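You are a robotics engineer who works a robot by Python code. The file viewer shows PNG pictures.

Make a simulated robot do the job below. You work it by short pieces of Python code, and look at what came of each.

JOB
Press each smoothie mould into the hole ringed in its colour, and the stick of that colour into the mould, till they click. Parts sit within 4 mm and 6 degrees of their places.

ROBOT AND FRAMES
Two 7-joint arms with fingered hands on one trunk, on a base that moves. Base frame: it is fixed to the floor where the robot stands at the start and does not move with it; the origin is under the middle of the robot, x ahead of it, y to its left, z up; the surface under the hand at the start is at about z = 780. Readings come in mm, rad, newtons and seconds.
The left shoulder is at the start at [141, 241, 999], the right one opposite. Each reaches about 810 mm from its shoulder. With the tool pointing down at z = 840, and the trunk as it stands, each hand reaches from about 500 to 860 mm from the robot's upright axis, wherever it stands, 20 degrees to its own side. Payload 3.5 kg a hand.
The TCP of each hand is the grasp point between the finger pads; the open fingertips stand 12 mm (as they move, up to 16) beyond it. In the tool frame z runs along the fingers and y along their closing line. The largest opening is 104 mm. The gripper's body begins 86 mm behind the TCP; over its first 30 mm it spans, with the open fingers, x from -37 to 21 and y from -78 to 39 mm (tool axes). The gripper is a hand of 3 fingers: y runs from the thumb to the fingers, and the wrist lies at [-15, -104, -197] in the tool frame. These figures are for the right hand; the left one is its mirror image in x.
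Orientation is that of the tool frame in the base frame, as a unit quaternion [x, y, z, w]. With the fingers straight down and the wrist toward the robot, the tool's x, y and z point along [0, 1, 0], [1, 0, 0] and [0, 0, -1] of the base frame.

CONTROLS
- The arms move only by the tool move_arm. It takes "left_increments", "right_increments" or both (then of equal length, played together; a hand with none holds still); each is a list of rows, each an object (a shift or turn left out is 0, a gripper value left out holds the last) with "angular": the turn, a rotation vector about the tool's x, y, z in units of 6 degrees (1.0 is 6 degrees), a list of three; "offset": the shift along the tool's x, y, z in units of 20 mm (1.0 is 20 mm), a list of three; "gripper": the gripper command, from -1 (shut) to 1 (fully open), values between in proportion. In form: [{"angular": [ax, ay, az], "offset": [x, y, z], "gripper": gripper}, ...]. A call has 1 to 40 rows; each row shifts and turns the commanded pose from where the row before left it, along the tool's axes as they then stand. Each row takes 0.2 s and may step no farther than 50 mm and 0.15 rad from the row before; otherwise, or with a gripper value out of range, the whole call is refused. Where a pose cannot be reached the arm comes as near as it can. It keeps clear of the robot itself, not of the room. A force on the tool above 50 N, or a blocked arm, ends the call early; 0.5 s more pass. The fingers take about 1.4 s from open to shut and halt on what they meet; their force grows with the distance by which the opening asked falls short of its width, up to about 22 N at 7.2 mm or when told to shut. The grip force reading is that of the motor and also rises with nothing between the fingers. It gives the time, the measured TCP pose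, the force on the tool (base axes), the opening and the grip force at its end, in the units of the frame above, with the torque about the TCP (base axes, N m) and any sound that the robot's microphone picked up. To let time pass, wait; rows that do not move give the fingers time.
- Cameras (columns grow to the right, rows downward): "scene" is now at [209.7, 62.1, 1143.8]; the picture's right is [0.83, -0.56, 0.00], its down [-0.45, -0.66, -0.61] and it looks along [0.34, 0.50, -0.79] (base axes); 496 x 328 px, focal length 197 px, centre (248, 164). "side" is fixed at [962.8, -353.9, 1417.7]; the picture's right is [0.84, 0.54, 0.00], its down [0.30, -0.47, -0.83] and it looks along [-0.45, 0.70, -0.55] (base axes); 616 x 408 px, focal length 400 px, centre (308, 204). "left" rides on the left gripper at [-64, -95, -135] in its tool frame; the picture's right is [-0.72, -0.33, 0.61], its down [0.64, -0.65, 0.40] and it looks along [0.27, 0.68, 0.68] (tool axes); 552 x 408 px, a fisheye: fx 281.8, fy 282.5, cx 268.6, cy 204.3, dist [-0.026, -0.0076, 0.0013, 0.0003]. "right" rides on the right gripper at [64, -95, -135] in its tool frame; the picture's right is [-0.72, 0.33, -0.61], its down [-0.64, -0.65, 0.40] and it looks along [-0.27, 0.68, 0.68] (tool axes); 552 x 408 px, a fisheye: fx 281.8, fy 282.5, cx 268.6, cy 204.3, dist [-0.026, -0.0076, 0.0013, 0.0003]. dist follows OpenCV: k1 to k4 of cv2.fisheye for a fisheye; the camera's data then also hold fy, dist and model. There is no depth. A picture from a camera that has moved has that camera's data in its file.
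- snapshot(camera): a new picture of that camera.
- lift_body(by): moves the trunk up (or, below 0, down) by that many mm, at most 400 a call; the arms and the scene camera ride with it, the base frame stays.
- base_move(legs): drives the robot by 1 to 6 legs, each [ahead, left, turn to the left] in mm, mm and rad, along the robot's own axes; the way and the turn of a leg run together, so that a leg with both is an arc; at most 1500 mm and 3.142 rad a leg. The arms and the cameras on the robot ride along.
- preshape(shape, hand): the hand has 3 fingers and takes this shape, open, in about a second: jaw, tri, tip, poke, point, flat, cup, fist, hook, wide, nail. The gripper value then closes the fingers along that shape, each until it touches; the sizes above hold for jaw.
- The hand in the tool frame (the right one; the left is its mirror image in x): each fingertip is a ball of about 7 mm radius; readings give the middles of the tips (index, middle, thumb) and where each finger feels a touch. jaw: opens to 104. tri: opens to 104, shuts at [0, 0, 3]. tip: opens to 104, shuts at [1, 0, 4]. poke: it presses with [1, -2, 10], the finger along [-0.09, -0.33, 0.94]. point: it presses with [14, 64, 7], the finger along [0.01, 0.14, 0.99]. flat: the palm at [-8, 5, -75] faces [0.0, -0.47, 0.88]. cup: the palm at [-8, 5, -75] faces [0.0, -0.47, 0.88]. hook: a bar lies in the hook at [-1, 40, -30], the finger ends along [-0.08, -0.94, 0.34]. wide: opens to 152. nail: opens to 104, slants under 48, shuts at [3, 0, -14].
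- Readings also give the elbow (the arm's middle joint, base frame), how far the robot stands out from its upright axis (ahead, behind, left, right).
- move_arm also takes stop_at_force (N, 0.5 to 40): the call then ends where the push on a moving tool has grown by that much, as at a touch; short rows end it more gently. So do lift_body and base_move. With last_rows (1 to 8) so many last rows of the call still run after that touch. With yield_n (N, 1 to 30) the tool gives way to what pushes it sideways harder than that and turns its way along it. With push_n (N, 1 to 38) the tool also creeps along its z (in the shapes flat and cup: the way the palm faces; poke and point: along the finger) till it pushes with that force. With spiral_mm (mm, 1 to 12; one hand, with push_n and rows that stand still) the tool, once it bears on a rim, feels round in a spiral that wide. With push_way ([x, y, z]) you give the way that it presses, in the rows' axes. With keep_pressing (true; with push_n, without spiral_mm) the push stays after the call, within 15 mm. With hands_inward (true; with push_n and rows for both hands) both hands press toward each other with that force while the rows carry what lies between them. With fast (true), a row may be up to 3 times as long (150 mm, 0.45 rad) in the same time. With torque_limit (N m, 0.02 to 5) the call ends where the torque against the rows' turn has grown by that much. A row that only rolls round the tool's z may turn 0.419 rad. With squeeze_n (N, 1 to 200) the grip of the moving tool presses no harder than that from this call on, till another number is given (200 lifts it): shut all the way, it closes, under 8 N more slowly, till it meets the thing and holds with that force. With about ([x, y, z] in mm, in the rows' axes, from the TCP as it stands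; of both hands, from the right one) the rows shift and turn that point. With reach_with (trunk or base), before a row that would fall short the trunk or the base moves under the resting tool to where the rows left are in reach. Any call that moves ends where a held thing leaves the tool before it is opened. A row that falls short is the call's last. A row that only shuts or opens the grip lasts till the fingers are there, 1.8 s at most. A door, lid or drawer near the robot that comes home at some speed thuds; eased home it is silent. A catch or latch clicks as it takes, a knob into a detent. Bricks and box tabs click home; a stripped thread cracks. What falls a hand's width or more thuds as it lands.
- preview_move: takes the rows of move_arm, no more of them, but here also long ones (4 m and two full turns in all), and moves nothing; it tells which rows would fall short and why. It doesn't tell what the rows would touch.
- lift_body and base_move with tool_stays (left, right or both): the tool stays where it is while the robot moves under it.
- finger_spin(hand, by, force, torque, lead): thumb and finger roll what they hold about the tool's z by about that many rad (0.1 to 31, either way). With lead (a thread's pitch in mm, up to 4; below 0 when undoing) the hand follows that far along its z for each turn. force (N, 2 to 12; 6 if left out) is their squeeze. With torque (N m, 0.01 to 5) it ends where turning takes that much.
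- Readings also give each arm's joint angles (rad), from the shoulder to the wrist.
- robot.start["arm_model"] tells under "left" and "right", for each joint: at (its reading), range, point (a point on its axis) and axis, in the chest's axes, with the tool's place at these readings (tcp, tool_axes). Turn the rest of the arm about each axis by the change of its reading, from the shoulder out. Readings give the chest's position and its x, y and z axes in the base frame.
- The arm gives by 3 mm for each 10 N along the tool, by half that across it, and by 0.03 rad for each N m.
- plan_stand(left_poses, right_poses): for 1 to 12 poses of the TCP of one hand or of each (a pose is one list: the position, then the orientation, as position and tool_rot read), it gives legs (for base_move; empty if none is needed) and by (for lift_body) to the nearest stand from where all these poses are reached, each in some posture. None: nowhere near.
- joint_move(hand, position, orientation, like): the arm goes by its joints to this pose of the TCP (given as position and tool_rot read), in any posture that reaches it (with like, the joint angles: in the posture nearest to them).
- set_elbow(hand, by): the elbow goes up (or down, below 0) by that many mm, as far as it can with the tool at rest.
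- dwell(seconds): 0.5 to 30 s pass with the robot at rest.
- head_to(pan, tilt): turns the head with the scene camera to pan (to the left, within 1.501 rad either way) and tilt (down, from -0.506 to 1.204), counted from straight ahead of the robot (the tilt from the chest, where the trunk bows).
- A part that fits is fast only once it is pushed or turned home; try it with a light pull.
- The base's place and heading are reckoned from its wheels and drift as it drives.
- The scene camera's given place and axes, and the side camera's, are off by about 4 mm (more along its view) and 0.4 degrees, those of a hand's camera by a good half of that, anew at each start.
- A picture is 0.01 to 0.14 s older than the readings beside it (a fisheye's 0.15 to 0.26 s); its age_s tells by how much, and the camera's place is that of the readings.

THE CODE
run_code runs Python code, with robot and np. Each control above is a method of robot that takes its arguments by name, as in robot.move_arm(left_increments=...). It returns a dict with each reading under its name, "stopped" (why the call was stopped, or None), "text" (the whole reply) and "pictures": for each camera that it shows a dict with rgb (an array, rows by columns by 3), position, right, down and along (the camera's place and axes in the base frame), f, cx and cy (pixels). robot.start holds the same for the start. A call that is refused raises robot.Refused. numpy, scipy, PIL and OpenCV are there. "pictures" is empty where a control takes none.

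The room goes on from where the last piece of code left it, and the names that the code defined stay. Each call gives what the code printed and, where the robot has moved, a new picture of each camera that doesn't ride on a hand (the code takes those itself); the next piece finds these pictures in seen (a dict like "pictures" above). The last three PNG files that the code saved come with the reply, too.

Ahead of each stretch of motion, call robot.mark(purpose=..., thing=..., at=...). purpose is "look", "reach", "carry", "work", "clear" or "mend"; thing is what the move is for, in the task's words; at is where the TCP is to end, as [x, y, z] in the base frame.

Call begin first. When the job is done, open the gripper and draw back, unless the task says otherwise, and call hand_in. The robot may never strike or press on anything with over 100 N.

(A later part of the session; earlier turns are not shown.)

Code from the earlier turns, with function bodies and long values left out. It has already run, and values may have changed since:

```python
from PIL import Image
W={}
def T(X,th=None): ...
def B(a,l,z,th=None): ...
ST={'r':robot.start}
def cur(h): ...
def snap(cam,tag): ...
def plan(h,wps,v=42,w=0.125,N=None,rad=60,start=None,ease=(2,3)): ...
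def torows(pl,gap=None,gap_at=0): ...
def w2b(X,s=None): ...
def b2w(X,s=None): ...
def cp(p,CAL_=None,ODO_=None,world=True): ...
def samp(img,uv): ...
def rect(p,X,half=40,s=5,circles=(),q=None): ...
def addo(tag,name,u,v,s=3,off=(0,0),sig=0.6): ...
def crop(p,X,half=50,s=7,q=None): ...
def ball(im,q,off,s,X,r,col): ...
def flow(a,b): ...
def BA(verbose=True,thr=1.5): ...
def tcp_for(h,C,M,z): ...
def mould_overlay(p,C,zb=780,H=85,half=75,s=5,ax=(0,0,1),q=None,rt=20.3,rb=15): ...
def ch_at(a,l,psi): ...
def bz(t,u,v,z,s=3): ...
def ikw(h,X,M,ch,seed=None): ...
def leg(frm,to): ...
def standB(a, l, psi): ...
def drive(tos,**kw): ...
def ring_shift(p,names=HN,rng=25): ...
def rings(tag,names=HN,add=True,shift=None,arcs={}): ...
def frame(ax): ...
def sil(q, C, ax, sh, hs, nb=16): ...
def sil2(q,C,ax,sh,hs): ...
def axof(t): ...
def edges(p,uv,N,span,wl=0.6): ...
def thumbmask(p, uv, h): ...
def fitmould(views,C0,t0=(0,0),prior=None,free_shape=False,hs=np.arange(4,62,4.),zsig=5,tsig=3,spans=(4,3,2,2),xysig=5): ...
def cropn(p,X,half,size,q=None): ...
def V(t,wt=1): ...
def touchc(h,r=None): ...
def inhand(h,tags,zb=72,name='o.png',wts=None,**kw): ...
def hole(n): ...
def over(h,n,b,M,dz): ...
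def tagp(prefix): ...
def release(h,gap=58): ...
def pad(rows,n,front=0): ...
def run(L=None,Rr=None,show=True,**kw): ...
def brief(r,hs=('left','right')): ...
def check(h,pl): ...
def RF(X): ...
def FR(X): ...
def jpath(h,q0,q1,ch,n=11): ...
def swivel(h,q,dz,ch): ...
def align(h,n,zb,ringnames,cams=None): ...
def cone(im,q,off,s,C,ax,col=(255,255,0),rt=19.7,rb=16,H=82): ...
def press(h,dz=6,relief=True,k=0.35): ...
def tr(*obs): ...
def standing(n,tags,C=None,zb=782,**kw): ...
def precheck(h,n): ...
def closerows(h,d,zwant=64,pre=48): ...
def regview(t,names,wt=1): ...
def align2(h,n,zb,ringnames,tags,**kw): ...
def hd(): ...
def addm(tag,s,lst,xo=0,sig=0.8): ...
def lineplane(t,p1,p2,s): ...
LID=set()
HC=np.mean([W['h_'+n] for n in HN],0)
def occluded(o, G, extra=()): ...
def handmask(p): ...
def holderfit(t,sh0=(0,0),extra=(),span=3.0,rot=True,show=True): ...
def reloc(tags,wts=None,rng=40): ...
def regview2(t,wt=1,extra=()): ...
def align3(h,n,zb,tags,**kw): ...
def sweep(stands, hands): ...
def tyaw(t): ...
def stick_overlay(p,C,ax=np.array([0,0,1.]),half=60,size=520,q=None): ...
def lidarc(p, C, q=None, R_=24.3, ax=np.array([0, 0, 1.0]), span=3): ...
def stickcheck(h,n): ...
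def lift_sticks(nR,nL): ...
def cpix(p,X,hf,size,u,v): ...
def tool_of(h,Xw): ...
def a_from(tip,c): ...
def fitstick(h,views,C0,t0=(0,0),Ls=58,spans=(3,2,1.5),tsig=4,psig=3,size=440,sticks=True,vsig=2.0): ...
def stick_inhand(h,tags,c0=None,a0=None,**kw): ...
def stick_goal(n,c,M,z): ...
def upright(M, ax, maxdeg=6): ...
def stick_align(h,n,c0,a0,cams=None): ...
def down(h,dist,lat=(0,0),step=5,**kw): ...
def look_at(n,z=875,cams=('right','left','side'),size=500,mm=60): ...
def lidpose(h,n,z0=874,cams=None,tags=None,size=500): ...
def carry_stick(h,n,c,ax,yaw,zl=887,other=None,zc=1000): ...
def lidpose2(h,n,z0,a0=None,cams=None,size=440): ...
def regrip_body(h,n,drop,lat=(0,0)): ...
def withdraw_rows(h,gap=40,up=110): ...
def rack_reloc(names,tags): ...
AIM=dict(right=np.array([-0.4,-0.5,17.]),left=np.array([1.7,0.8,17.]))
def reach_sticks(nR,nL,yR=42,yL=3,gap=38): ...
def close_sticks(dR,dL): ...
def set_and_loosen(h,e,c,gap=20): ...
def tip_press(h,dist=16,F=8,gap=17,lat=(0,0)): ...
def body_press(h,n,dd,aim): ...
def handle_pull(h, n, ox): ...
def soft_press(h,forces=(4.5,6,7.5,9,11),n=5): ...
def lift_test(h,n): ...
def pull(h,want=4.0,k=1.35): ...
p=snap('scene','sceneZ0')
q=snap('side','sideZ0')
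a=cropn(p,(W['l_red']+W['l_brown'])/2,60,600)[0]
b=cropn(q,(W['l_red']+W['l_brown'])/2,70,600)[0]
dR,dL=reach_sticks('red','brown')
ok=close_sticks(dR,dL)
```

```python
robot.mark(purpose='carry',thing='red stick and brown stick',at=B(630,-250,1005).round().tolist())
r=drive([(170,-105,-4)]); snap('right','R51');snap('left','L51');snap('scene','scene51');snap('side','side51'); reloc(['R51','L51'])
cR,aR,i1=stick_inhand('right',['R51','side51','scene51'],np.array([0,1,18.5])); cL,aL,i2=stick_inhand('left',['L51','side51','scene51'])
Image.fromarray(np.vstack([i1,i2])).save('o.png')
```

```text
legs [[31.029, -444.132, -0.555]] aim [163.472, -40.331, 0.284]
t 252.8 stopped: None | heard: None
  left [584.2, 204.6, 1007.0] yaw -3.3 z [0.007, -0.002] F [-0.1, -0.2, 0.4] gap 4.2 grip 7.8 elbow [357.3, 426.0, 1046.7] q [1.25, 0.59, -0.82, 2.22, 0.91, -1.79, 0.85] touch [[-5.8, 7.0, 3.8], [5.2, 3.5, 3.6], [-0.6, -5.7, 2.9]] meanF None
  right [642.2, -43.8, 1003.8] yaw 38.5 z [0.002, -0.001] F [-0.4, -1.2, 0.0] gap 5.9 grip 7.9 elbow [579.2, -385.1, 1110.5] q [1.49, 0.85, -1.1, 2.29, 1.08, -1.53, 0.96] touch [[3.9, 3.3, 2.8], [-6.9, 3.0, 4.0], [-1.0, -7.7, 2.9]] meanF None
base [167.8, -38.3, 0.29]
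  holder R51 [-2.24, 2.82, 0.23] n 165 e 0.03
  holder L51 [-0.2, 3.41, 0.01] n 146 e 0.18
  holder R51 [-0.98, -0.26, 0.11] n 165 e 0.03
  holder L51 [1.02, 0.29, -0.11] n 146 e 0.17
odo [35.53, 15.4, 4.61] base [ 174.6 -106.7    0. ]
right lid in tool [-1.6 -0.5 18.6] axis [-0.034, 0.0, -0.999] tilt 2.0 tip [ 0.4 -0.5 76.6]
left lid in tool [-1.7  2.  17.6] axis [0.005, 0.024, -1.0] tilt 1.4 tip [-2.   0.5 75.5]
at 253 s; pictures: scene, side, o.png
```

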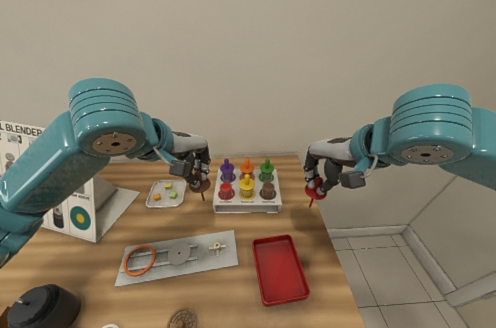

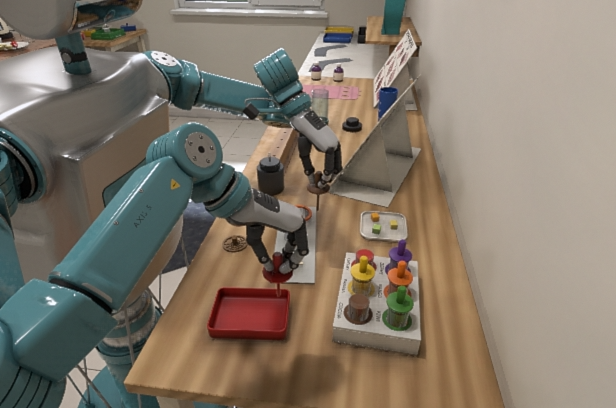

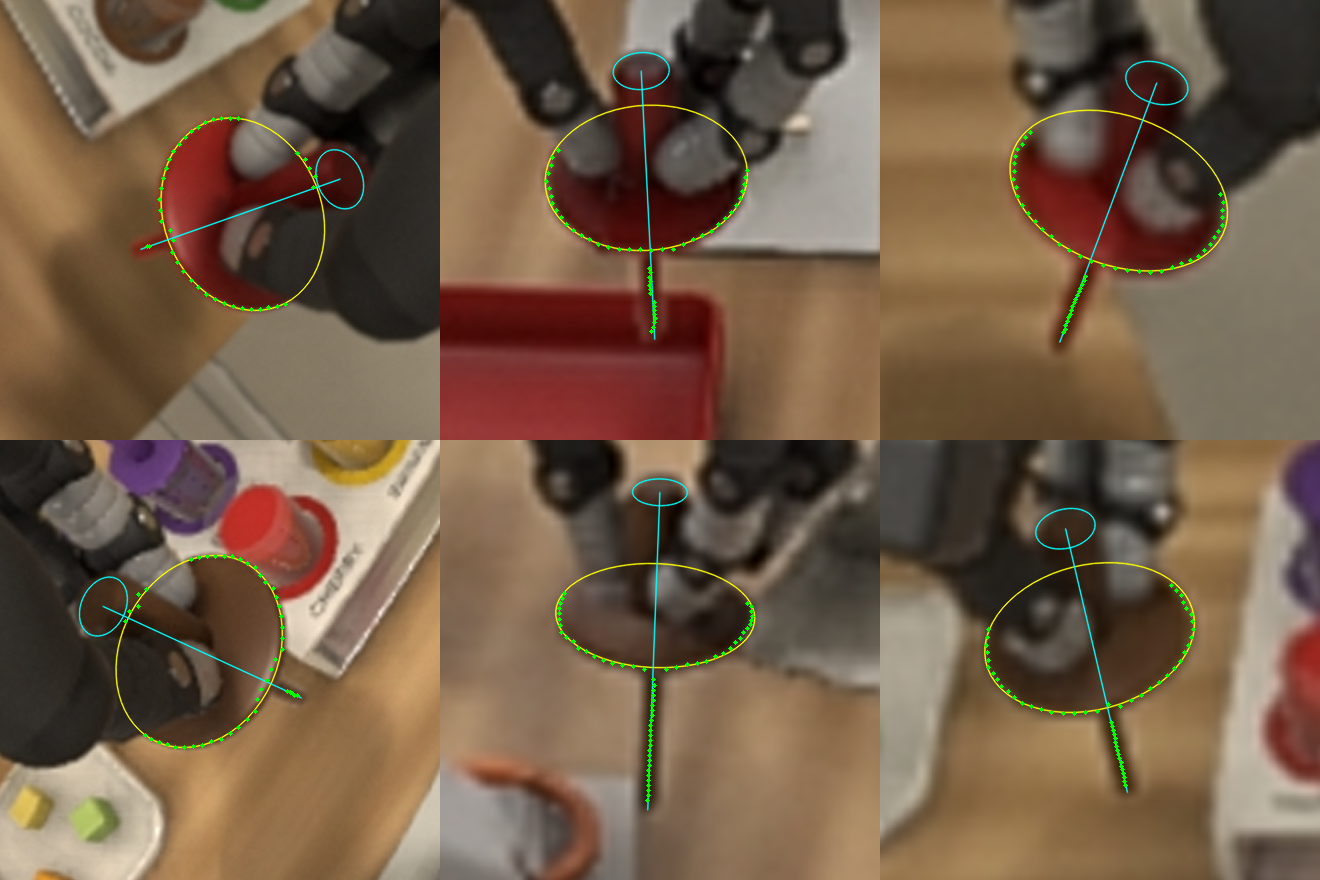

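```python
def handpts(h,X,M):
    s=1 if h=='right' else -1
    P=[([0,0,0],22),([0,0,18],25),([0,0,45],5),([0,0,75],5),([-3*s,25,-40],25),([0,-30,-40],20),([-8*s,-15,-100],50),([-10*s,-55,-145],45),([-15*s,-104,-197],55),([64*s,-95,-135],25)]
    return np.array([X+M@np.array(p,float) for p,_ in P]),np.array([r for _,r in P])
def clear(pl,h):
    o='left' if h=='right' else 'right';Po,ro=handpts(o,*cur(o));out=[]
    for X,M in zip(pl['X'],pl['M']):
        P,r_=handpts(h,X,M);D=np.linalg.norm(P[:,None]-Po[None],axis=2)-r_[:,None]-ro[None];out.append((round(D.min()),)+np.unravel_index(D.argmin(),D.shape))
    return [(a,int(b),int(c)) for a,b,c in out]
print(T(b2w(cur('left')[0])),T(b2w(cur('right')[0])))
for h,n,c,ax,yaw in(('left','brown',cL,aL,-45),('right','red',cR,aR,38)):
    M=upright(tyaw(yaw),ax*0.7+np.array([0,0,-.3]));G=stick_goal(n,c,M,885)
    pl=plan(h,[([G[0],G[1],1005],M,28),(G,M)],v=38,ease=(2,4));print(pl.keys());print(check(h,pl))
    try: print(clear(pl,h))
    except Exception as e: print(e)
    print(robot.preview_move(**{h+'_increments':torows(pl)})['text'][:500])
```

```text
[ 649.5  -24.  1007. ] [ 617.4 -277.1 1003.8]
dict_keys(['X0', 'M0', 'X', 'M', 'par'])
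 sim left 11 err 0.1 elbow end [ 520.3   89.1 1029.7] min z 1030 q [1.28, 0.11, -1.07, 1.38, 0.78, -1.25, 0.34]
True
[(146, 9, 9), (133, 9, 9), (115, 9, 9), (101, 9, 9), (77, 9, 6), (54, 9, 6), (39, 9, 6), (41, 9, 6), (45, 9, 4), (44, 9, 4), (45, 9, 4)]
every row is in reach
left fingertips at the last pose, as now bent (base frame): [[743.0, 62.0, 898.0], [746.0, 80.0, 898.0], [724.0, 76.0, 899.0]]
dict_keys(['X0', 'M0', 'X', 'M', 'par'])
 sim right 12 err 0.1 elbow end [ 464.9 -403.4 1074. ] min z 1074 q [1.45, 0.11, -1.32, 1.33, 0.94, -1.13, 0.47]
True
[(144, 9, 9), (126, 9, 9), (100, 9, 9), (78, 9, 9), (60, 9, 9), (41, 9, 6), (13, 9, 6), (-9, 9, 6), (-5, 9, 6), (6, 9, 6), (8, 9, 4), (8, 9, 4)]
every row is in reach
right fingertips at the last pose, as now bent (base frame): [[693.0, 208.0, 901.0], [709.0, 199.0, 900.0], [690.0, 186.0, 901.0]]
at 253 s; pictures: scene, side
```

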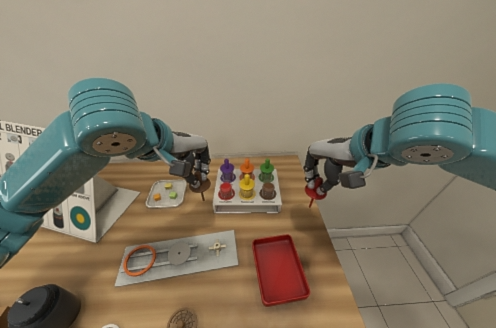

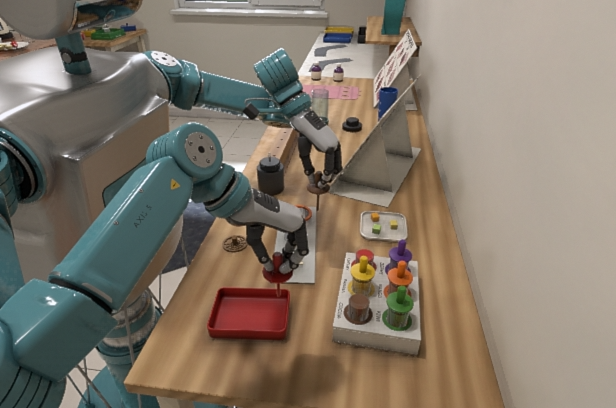

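```python
r=carry_stick('left','brown',cL,aL,-45,zl=885,zc=1003); e=lidpose2('left','brown',885);print(e)
```

```text
sim left 11 err 0.1 elbow end [ 520.3   89.1 1029.7] min z 1030 q [1.28, 0.11, -1.07, 1.38, 0.78, -1.25, 0.34]
t 256.1 stopped: None | heard: None
  left [734.3, 72.1, 901.8] yaw -24.3 z [0.017, -0.004] F [-0.5, -0.1, 0.5] gap 4.1 grip 8.1 elbow [431.2, 299.5, 1024.4] q [1.26, 0.11, -1.05, 1.4, 0.76, -1.26, 0.34] touch [[-4.0, 7.6, 4.1], [5.7, 3.9, 3.3], [-0.5, -6.0, 2.6]] meanF None
[[-5.5, 10.7, 4.1], [10.6, 6.2, 4.9], [-1.1, -12.2, 3.1]]
  holder left54p [-1.6, 3.93, -0.0] n 82 e 0.18
  holder right54p [-1.47, 1.29, 0.0] n 110 e 0.14
  holder side54p [-1.02, -0.94, -0.0] n 86 e 0.19
lid-hole [-0.8 -1.3] z 886.1 axis [-0.007, -0.006, 1.0] in tool [ 0.7  1.2 15.7]
[ -1.   -1.3 886.1]
at 256 s; pictures: scene, side, o.png
```

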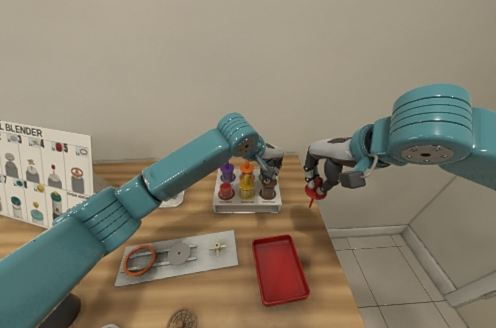

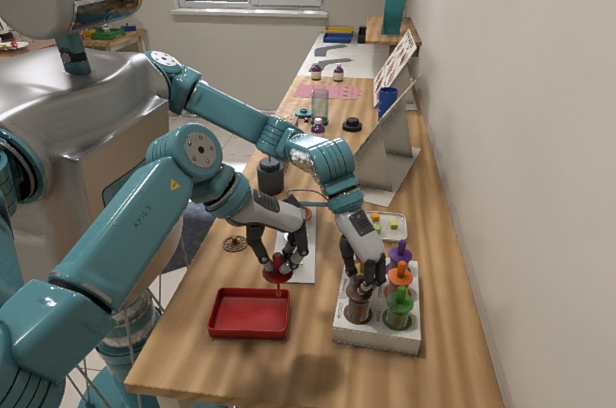

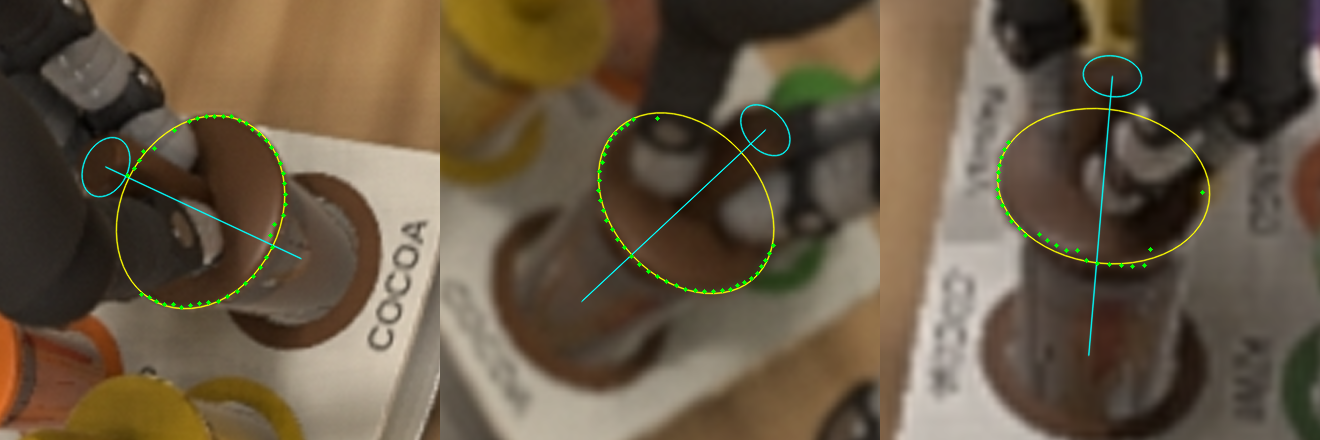

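```python
h,n='left','brown';X,M=cur(h)
robot.mark(purpose='work',thing=n+' stick',at=(X+[-e[0],-e[1],-13]).round().tolist())
down(h,11,(-e[0],-e[1]),step=3.7); r=soft_press(h); e=lidpose2(h,n,874);print(e)
```

```text
t 257.0 stopped: None | heard: None
  left [735.1, 73.2, 891.2] yaw -24.2 z [0.017, -0.004] F [0.3, -0.7, -0.2] gap 4.1 grip 7.4 elbow [429.1, 300.2, 1022.9] q [1.24, 0.11, -1.05, 1.38, 0.75, -1.24, 0.33] touch [[-2.8, 7.9, 4.3], [5.6, 4.2, 3.9], [-0.4, -6.4, 3.0]] meanF None
t 258.5 stopped: None | heard: snap, pop
  left [736.1, 71.8, 888.6] yaw -24.3 z [0.02, -0.006] F [0.3, 0.2, 3.9] gap 4.8 grip 11.0 elbow [426.5, 301.3, 1019.0] q [1.23, 0.11, -1.06, 1.38, 0.75, -1.23, 0.33] touch [[-4.9, 7.7, 4.2], [6.0, 4.1, 3.2], [0.0, -5.8, 3.4]] meanF [0.4, -0.11, 2.41]
  push 4.5 [0.0, -0.02, -0.01]
  holder left55p [-1.21, 2.72, -0.0] n 74 e 0.16
  holder right55p [-1.38, 1.19, 0.0] n 95 e 0.14
  holder side55p [-1.0, -0.92, -0.0] n 79 e 0.18
lid-hole [-0.1  0.7] z 873.4 axis [0.004, -0.013, 1.0] in tool [ 1.4  0.2 15.2]
[ -0.1   0.7 873.4]
at 259 s; pictures: scene, side, o.png
```

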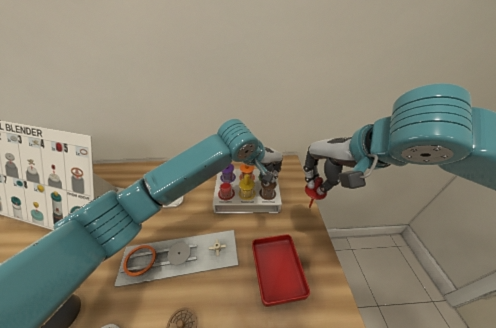

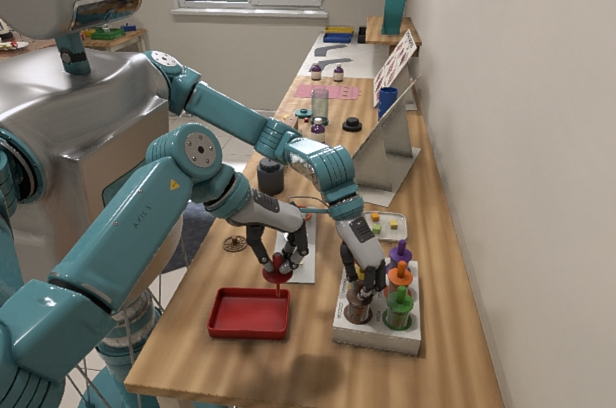

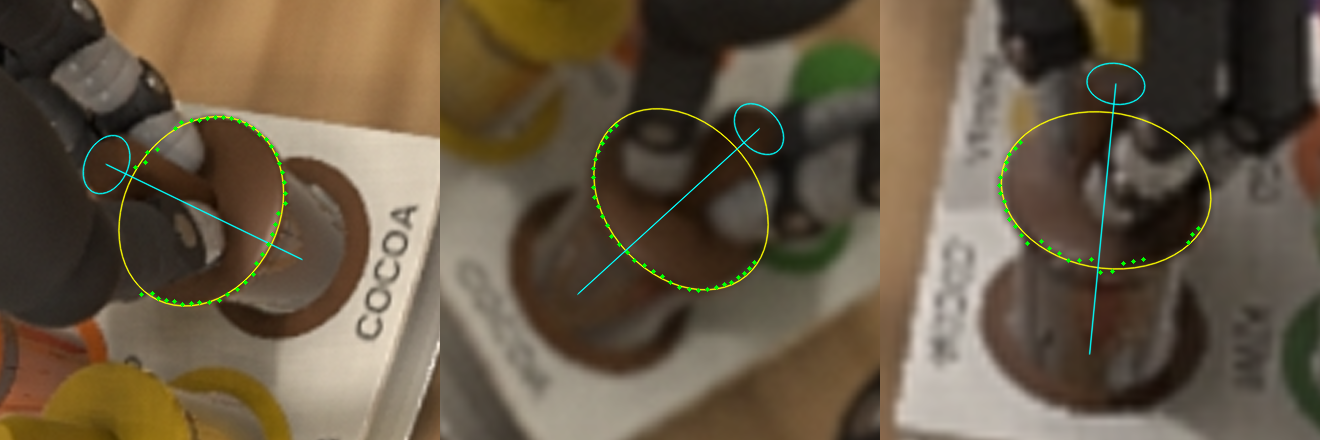

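```python
LID.add(n); r=lift_test(h,n)
```

```text
t 259.5 stopped: None | heard: None
  left [735.2, 73.2, 894.1] yaw -24.3 z [0.017, -0.004] F [-0.6, 0.2, -0.3] gap 4.8 grip 7.3 elbow [429.5, 301.7, 1021.6] q [1.24, 0.11, -1.05, 1.39, 0.76, -1.25, 0.33] touch [[-4.2, 6.8, 3.8], [6.5, 4.2, 3.7], [-0.3, -5.9, 2.5]] meanF None
at 260 s; pictures: scene, side, o.png
```

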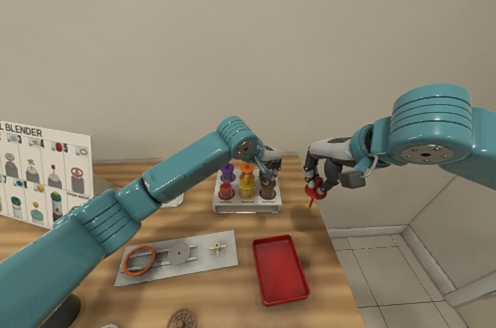

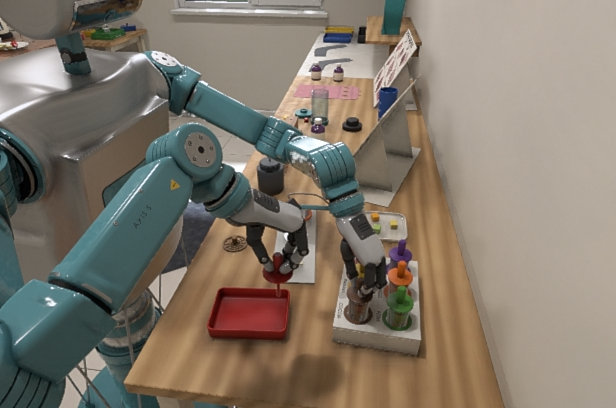

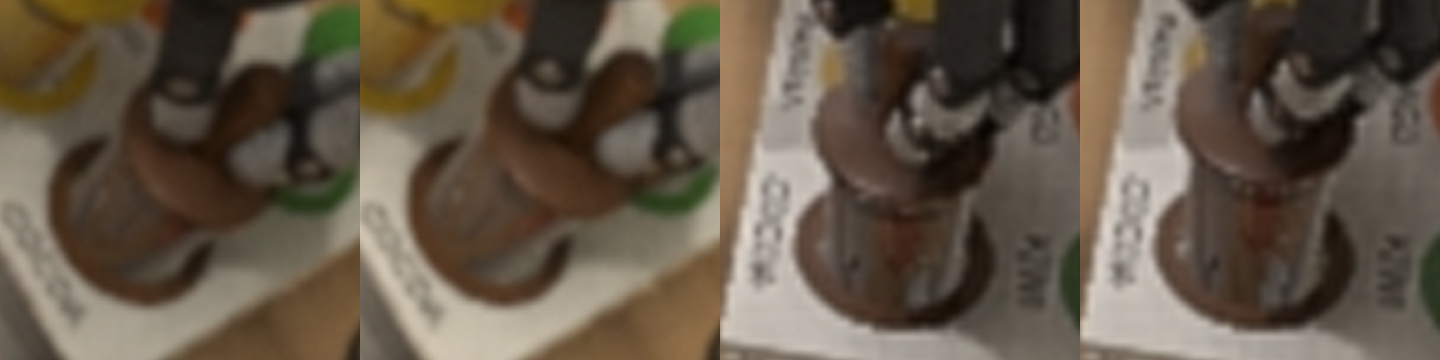

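```python
dd=regrip_body(h,n,5.5,np.array([1.6,-1.8]))
```

```text
t 262.9 stopped: None | heard: None
  left [737.6, 71.4, 852.9] yaw -24.8 z [-0.005, -0.003] F [0.3, 0.0, 0.3] gap 64.5 grip 0.1 elbow [426.7, 291.8, 1008.6] q [1.19, 0.09, -1.07, 1.31, 0.74, -1.17, 0.29] touch None meanF None
  holder left60g [-2.81, 2.4, 0.0] n 57 e 0.16
hole in tool [-0.1 -2.  25.1] lid in tool [  0.2  -2.6 -20.8]
at 263 s; pictures: scene, side, o.png
```

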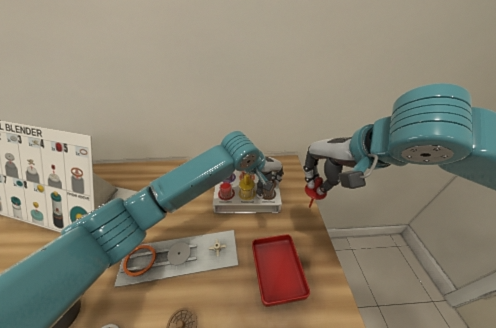

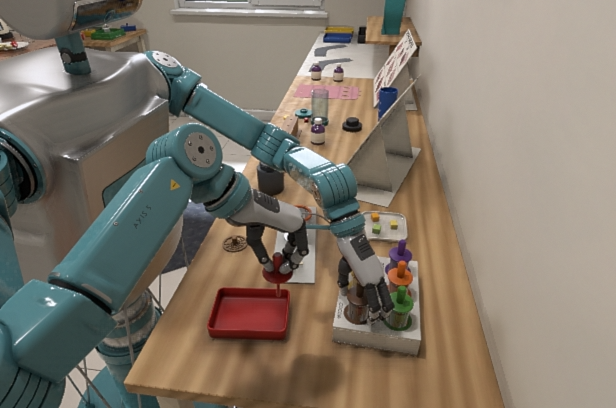

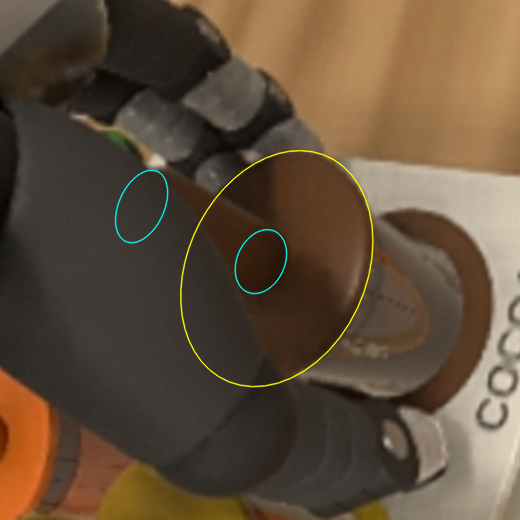

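```python
r=body_press(h,n,dd,np.array([1.3,-0.5]))
```

```text
t 265.2 stopped: None | heard: None
  left [735.7, 71.6, 854.0] yaw -24.8 z [-0.005, -0.003] F [0.4, -0.4, 0.7] gap 30.7 grip 12.4 elbow [423.3, 290.4, 1007.2] q [1.19, 0.1, -1.07, 1.32, 0.74, -1.18, 0.3] touch [[-4.1, 17.4, 4.5], [7.8, 16.7, 3.2], [-0.3, -20.4, 2.2]] meanF [0.46, -0.33, 0.0]
t 266.6 stopped: stopped in row 3 (left hand): the force on the tool changed by as much as was asked; the commanded pose now lies on the row's line, as far along as the tool got | heard: snap
  left [736.6, 71.0, 851.1] yaw -24.8 z [-0.004, -0.0] F [1.6, -1.6, 2.0] gap 31.4 grip 18.4 elbow [423.6, 286.6, 1007.8] q [1.19, 0.09, -1.07, 1.3, 0.73, -1.17, 0.29] touch [[-5.1, 16.4, 4.7], [7.8, 17.9, 3.3], [0.3, -18.5, 1.8]] meanF None
t 267.4 stopped: None | heard: None
  left [737.1, 70.9, 851.9] yaw -24.8 z [-0.006, 0.001] F [4.1, -1.3, -3.4] gap 30.7 grip 18.1 elbow [426.8, 292.2, 1006.6] q [1.19, 0.09, -1.07, 1.31, 0.73, -1.18, 0.3] touch [[-4.6, 18.1, 4.2], [9.7, 18.1, 4.1], [-0.3, -19.2, 2.4]] meanF None
at 267 s; pictures: scene, side
```

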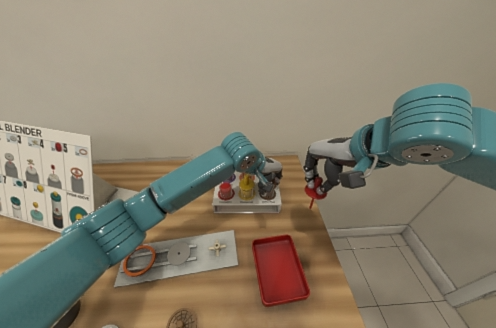

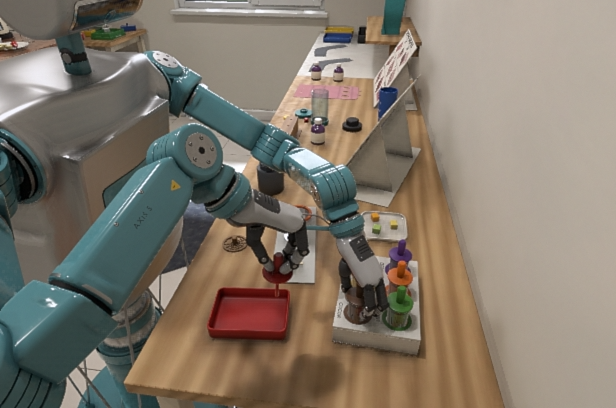

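```python
X,M=cur('left');robot.mark(purpose='clear',thing='brown mould',at=w2b(B(610,60,995)).round().tolist())
r=release('left',64);brief(r)
snap('right','R61');snap('scene','scene61');snap('side','side61')
cR2,aR2,i1=stick_inhand('right',['R61','side61','scene61'],np.array([0,1,18.5]));Image.fromarray(i1).save('o.png')
X,M=cur('left');tgt=w2b(B(610,60,995))
plL=plan('left',[(X+[0,0,110],M,35),(tgt,tyaw(-25))],v=42);print(check('left',plL))
M=upright(tyaw(38),aR2*0.7+np.array([0,0,-.3]));G=stick_goal('red',cR2,M,885)
plR=plan('right',[([G[0],G[1],1003],M,28),(G,M)],v=38,ease=(2,4))
for delay in(3,4,5,6):
    out=[]
    for i in range(max(len(plL['X']),len(plR['X'])+delay)):
        a=min(i,len(plL['X'])-1);b=i-delay
        P,r1=handpts('left',plL['X'][a],plL['M'][a]);Q,r2=handpts('right',*(cur('right') if b<0 else (plR['X'][min(b,len(plR['X'])-1)],plR['M'][min(b,len(plR['X'])-1)])))
        P=P[[0,4,5,6,7,8,9]];r1=r1[[0,4,5,6,7,8,9]]
        out.append(round((np.linalg.norm(P[:,None]-Q[None],axis=2)-r1[:,None]-r2[None]).min()))
    print(delay,out)
print([T(b2w(x)).round().tolist() for x in plL['X']]);print([T(b2w(x)).round().tolist() for x in plR['X']])
```

```text
t 269.8 stopped: None | heard: None
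  left [738.0, 71.1, 849.8] yaw -24.8 z [-0.005, -0.003] F [0.4, -0.6, -0.7] gap 62.2 grip 0.1 elbow [426.8, 292.2, 1006.6] q [1.18, 0.09, -1.07, 1.31, 0.73, -1.17, 0.29] touch None meanF [0.49, -0.04, 0.22]
  right [642.4, -45.1, 1003.6] yaw 38.4 z [0.003, 0.001] F [-0.4, -0.2, 0.3] gap 5.6 grip 6.8 elbow [579.2, -385.1, 1110.5] q [1.49, 0.85, -1.1, 2.29, 1.08, -1.53, 0.96] touch [[3.3, 4.5, 3.2], [-6.3, 3.4, 4.0], [-0.8, -7.9, 3.1]] meanF [-0.06, 0.19, -0.1]
right lid in tool [-0.7  0.3 18.7] axis [-0.008, -0.006, -1.0] tilt 0.6 tip [-0.2  0.6 76.7]
 sim left 12 err 0.0 elbow end [ 444.2  321.1 1044.3] min z 1011 q [1.05, 0.91, -0.59, 2.42, 1.07, -1.69, 0.76]
True
3 [51, 45, 45, 46, 52, 47, 47, 57, 75, 74, 74, 83, 84, 82, 81]
4 [51, 45, 45, 57, 76, 81, 79, 84, 97, 98, 92, 84, 83, 84, 82, 81]
5 [51, 45, 45, 57, 86, 105, 111, 112, 122, 125, 115, 101, 84, 83, 84, 82, 81]
6 [51, 45, 45, 57, 86, 117, 130, 138, 143, 147, 140, 124, 101, 84, 83, 84, 82, 81]
[[747.0, -203.0, 864.0], [747.0, -203.0, 892.0], [747.0, -202.0, 933.0], [735.0, -179.0, 962.0], [716.0, -142.0, 968.0], [696.0, -106.0, 973.0], [677.0, -69.0, 978.0], [658.0, -32.0, 983.0], [639.0, 5.0, 988.0], [624.0, 32.0, 991.0], [615.0, 51.0, 994.0], [610.0, 60.0, 995.0]]
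[[624.0, -268.0, 1004.0], [638.0, -247.0, 1004.0], [658.0, -216.0, 1003.0], [679.0, -185.0, 1003.0], [700.0, -154.0, 1003.0], [720.0, -123.0, 1003.0], [741.0, -91.0, 1003.0], [754.0, -72.0, 978.0], [754.0, -72.0, 949.0], [754.0, -72.0, 926.0], [754.0, -72.0, 911.0], [754.0, -72.0, 904.0]]
at 270 s; pictures: scene, side, o.png
```

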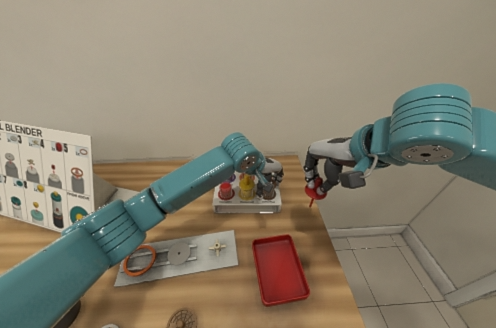

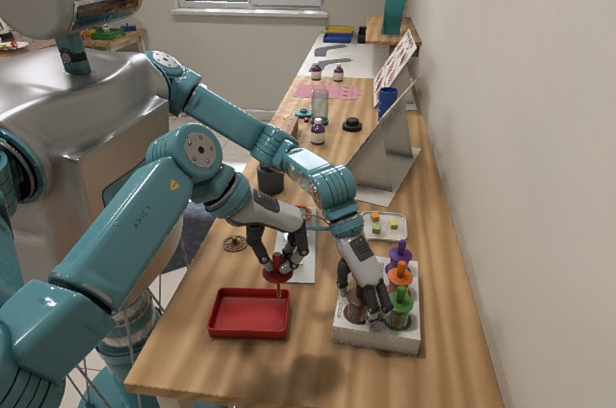

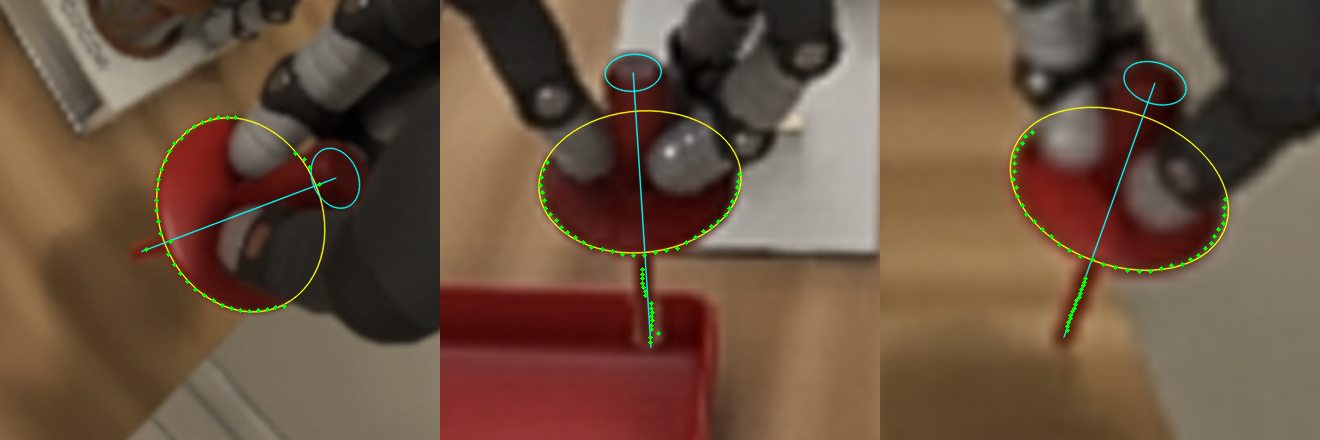

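```python
h,n='right','red'
r=carry_stick(h,n,cR2,aR2,38,zl=885,zc=1003,other=(torows(plL),4)); e=lidpose2(h,n,885);print(e)
```

```text
sim right 12 err 0.1 elbow end [ 464.6 -404.8 1073.7] min z 1074 q [1.45, 0.11, -1.32, 1.32, 0.96, -1.12, 0.46]
t 273.6 stopped: None | heard: None
  left [513.4, 268.9, 1000.3] yaw -4.8 z [0.007, 0.001] F [-0.1, -1.5, 0.4] gap 63.1 grip 0.0 elbow [266.4, 479.1, 1042.9] q [1.04, 0.9, -0.57, 2.44, 1.08, -1.71, 0.76] touch None meanF None
  right [697.3, 197.2, 902.6] yaw 58.4 z [0.005, -0.005] F [0.4, -1.0, 0.0] gap 6.7 grip 7.6 elbow [591.1, -167.0, 1073.8] q [1.44, 0.11, -1.3, 1.31, 0.94, -1.13, 0.45] touch [[3.4, 4.5, 2.3], [-6.0, 3.7, 3.7], [-1.4, -7.5, 3.0]] meanF None
[[8.5, 7.7, 3.8], [-8.8, 6.9, 4.0], [0.3, -14.4, 2.6]]
  holder right61p [-0.76, 3.04, -0.0] n 71 e 0.12
  holder left61p [-0.63, 2.44, -0.0] n 113 e 0.11
  holder side61p [-1.21, -0.85, -0.03] n 111 e 0.20
lid-hole [ 1.1 -1.6] z 887.1 axis [-0.014, 0.016, 1.0] in tool [-2.2  1.5 15.5]
[  0.9  -1.6 887.1]
at 274 s; pictures: scene, side, o.png
```

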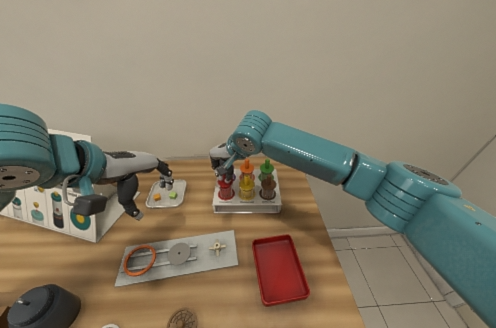

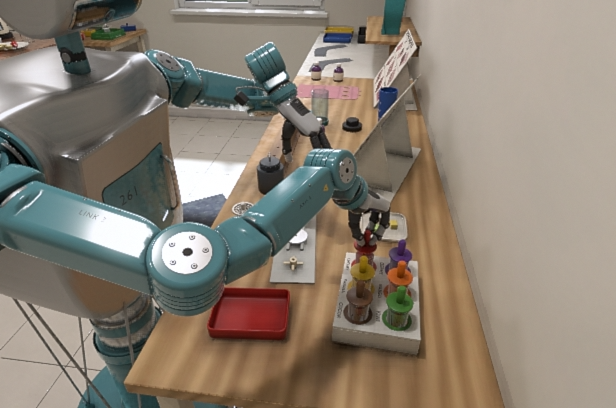

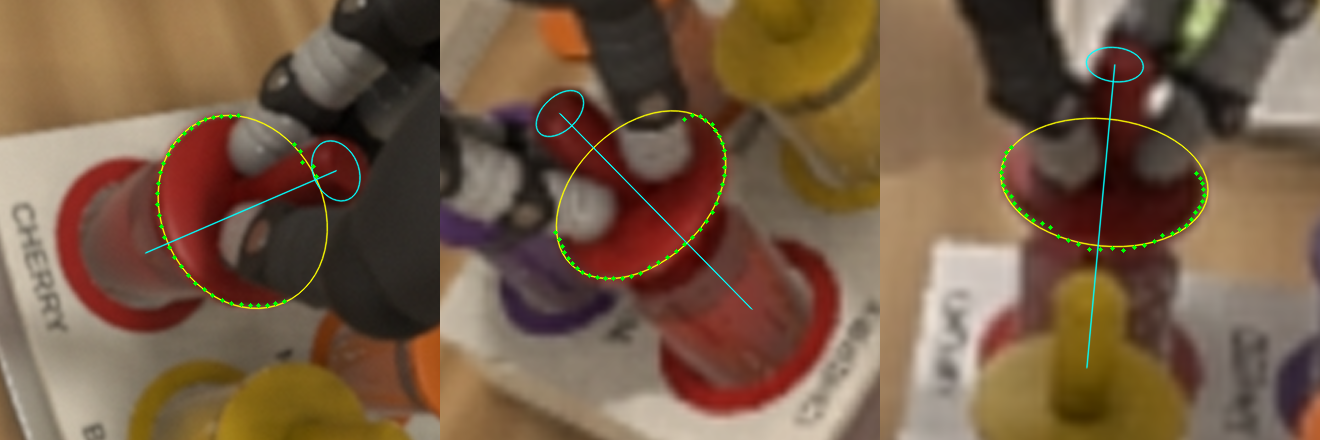

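```python
X,M=cur(h)
robot.mark(purpose='work',thing=n+' stick',at=(X+[-e[0],-e[1],-13]).round().tolist())
down(h,11.5,(-e[0],-e[1]),step=3.9); r=soft_press(h); e=lidpose2(h,n,874);print(e)
```

```text
t 274.4 stopped: None | heard: None
  right [697.6, 199.5, 893.4] yaw 58.4 z [0.007, -0.004] F [0.4, 1.6, 1.3] gap 6.7 grip 7.2 elbow [588.4, -167.5, 1062.7] q [1.42, 0.1, -1.31, 1.31, 0.92, -1.11, 0.46] touch [[4.4, 4.4, 3.0], [-6.8, 3.6, 4.0], [-0.6, -7.8, 2.9]] meanF None
t 275.9 stopped: None | heard: pop, snap
  right [697.0, 198.5, 889.3] yaw 58.4 z [0.006, -0.002] F [1.3, 0.7, 3.2] gap 7.1 grip 11.4 elbow [589.7, -168.9, 1062.2] q [1.41, 0.1, -1.31, 1.3, 0.92, -1.1, 0.45] touch [[4.2, 3.1, 2.5], [-5.6, 3.5, 6.4], [-0.8, -9.1, 1.1]] meanF [0.39, 0.39, 1.6]
  push 4.5 [0.05, -0.08, -0.01]
  holder right62p [-1.39, 3.01, -0.0] n 61 e 0.23
  holder left62p [-0.77, 2.46, -0.0] n 101 e 0.09
  holder side62p [-1.2, -0.78, -0.04] n 111 e 0.20
lid-hole [ 0.3 -0.8] z 873.6 axis [-0.041, -0.002, 0.999] in tool [-1.6  0.5 15.7]
[  0.3  -0.8 873.6]
at 276 s; pictures: scene, side, o.png
```

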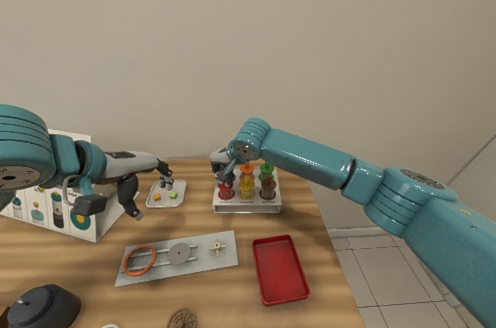

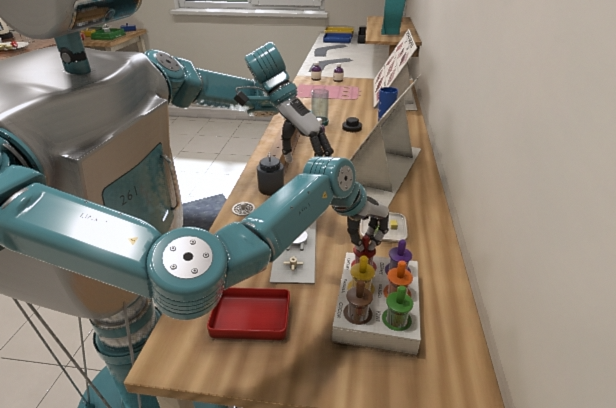

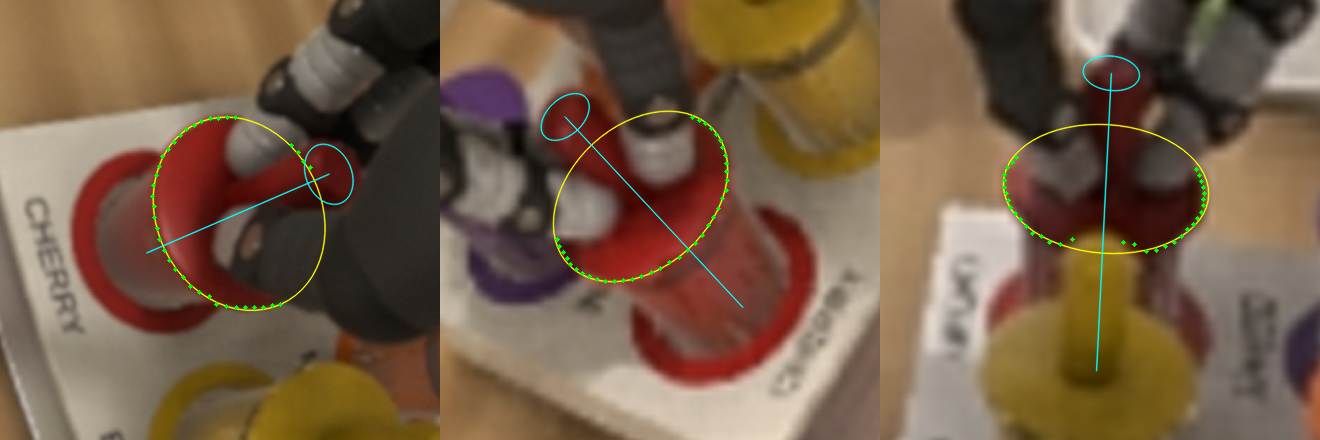

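```python
LID.add(n); r=lift_test(h,n)
```

```text
t 277.4 stopped: None | heard: None
  right [695.5, 199.0, 894.1] yaw 58.3 z [0.003, -0.005] F [0.4, 0.0, -1.6] gap 6.8 grip 7.9 elbow [590.0, -169.0, 1066.1] q [1.42, 0.1, -1.3, 1.31, 0.92, -1.12, 0.46] touch [[3.7, 4.4, 3.1], [-6.6, 4.7, 5.6], [-1.4, -8.8, 2.4]] meanF None
at 277 s; pictures: scene, side, o.png
```

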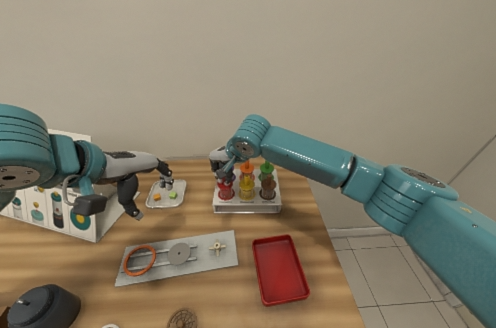

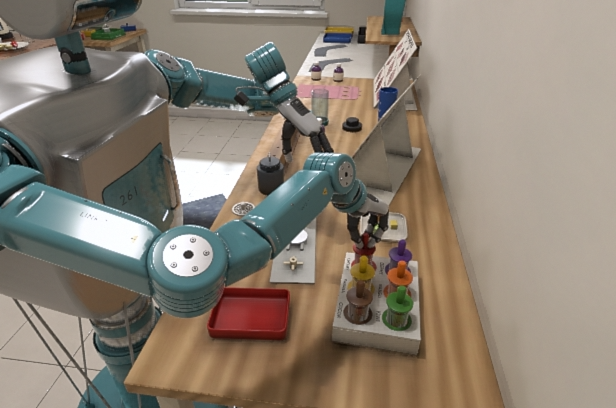

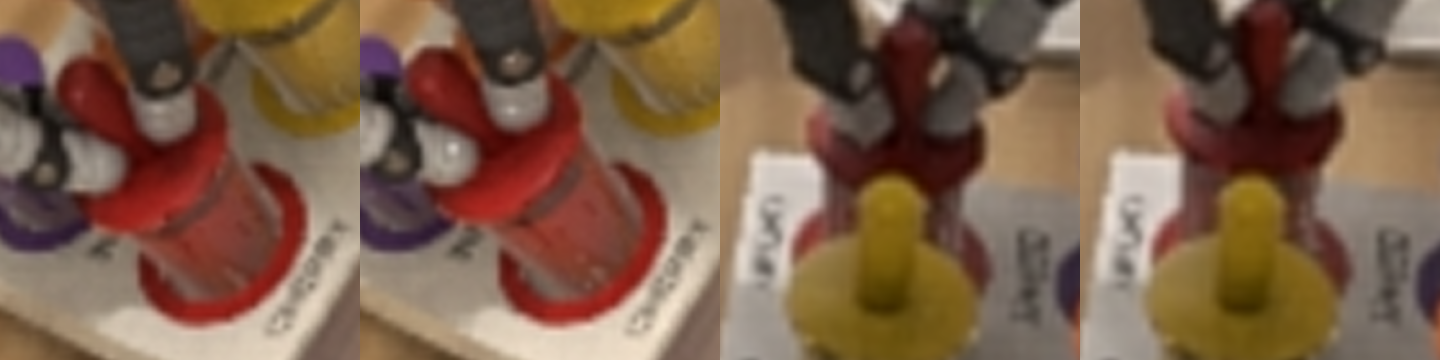

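```python
dd=regrip_body(h,n,4.8,np.array([2.4,0.5]))
```

```text
t 280.8 stopped: None | heard: None
  right [699.9, 199.3, 853.7] yaw 58.3 z [0.0, -0.006] F [0.2, 0.7, -0.2] gap 62.5 grip 0.1 elbow [583.1, -167.5, 1047.1] q [1.35, 0.09, -1.32, 1.25, 0.88, -1.04, 0.43] touch None meanF None
  holder right67g [-3.08, 2.46, -0.0] n 47 e 0.10
hole in tool [ 2.4 -2.2 25.4] lid in tool [  1.9  -2.  -20. ]
at 281 s; pictures: scene, side, o.png
```

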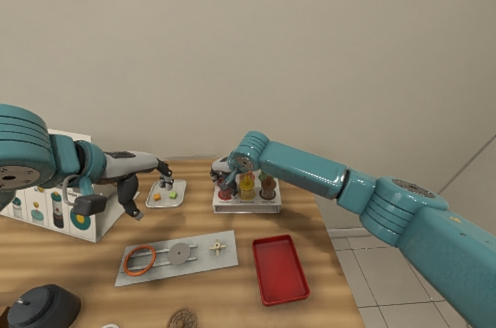

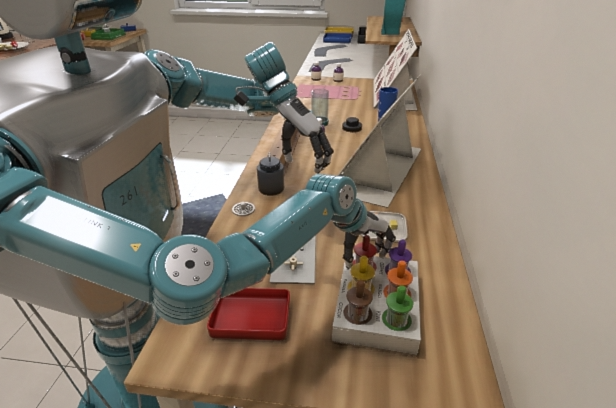

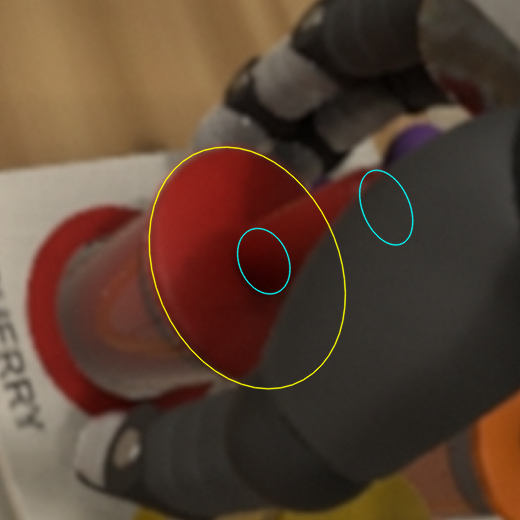

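```python
r=body_press(h,n,dd,np.array([-0.4,-1.0]))
```

```text
t 282.8 stopped: None | heard: None
  right [698.3, 199.3, 851.1] yaw 58.3 z [0.0, -0.006] F [0.0, -0.3, -0.3] gap 32.1 grip 12.7 elbow [580.7, -167.9, 1042.8] q [1.35, 0.09, -1.33, 1.26, 0.87, -1.04, 0.44] touch [[6.8, 15.4, 2.7], [-6.9, 18.3, 2.7], [-1.1, -19.9, 2.1]] meanF [0.24, -0.15, 0.05]
t 284.2 stopped: stopped in row 3 (right hand): the force on the tool changed by as much as was asked; the commanded pose now lies on the row's line, as far along as the tool got | heard: snap
  right [696.0, 199.3, 850.1] yaw 58.6 z [0.002, 0.001] F [0.3, 1.8, 2.9] gap 30.9 grip 17.8 elbow [580.2, -167.4, 1041.8] q [1.34, 0.09, -1.32, 1.26, 0.87, -1.03, 0.44] touch [[7.4, 15.5, 3.2], [-8.6, 18.4, 4.2], [-1.1, -19.2, 1.4]] meanF None
t 285.0 stopped: None | heard: None
  right [696.4, 198.9, 851.3] yaw 58.7 z [-0.002, -0.006] F [0.8, 2.4, -6.1] gap 30.9 grip 17.8 elbow [579.6, -164.5, 1041.8] q [1.34, 0.09, -1.32, 1.26, 0.87, -1.04, 0.44] touch [[7.0, 17.0, 2.7], [-7.8, 18.0, 5.0], [-0.6, -18.9, 1.9]] meanF None
at 285 s; pictures: scene, side
```

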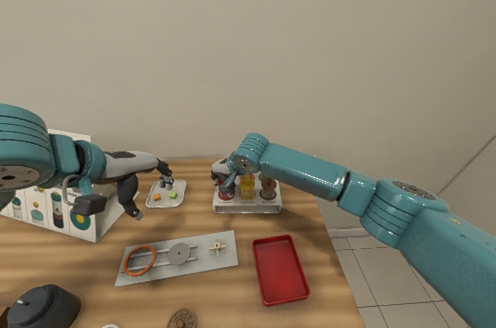

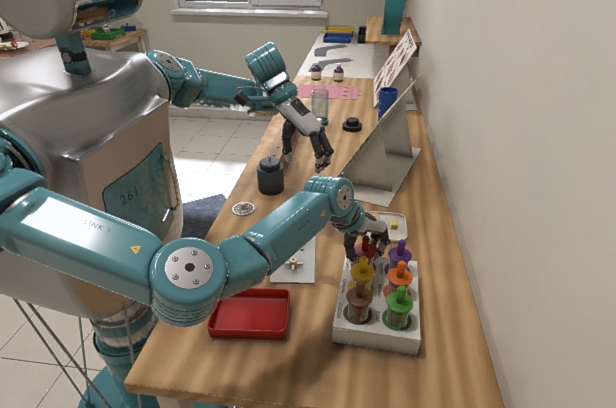

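```python
robot.mark(purpose='clear',thing='red mould',at=FR([455,-150,990]).round().tolist())
r=release('right',64);print(r.get('heard'))
rows,tg=withdraw_rows('right',gap=80);r=run(None,rows)
ims=[]
for cm in('scene','side','left','right'):
    p=snap(cm,cm+'F');q=cp(p);X=np.r_[HC[:2],860]
    ims.append(cropn(p,X,int(135*q['f']/np.linalg.norm(q['position']-X)),640)[0])
Image.fromarray(np.vstack([np.hstack(ims[:2]),np.hstack(ims[2:])])).save('o.png')
```

```text
None
 sim right 11 err 0.2 elbow end [ 350.2 -598.1 1097.1] min z 1049 q [1.4, 0.87, -1.06, 2.3, 1.04, -1.52, 0.91]
t 289.7 stopped: None | heard: None
  right [646.2, -52.8, 994.1] yaw 38.7 z [-0.0, 0.004] F [-0.3, 0.3, -0.6] gap 78.9 grip 0.0 elbow [569.5, -393.4, 1095.6] q [1.4, 0.87, -1.04, 2.3, 1.05, -1.52, 0.91] touch None meanF None
at 290 s; pictures: scene, side, o.png
```

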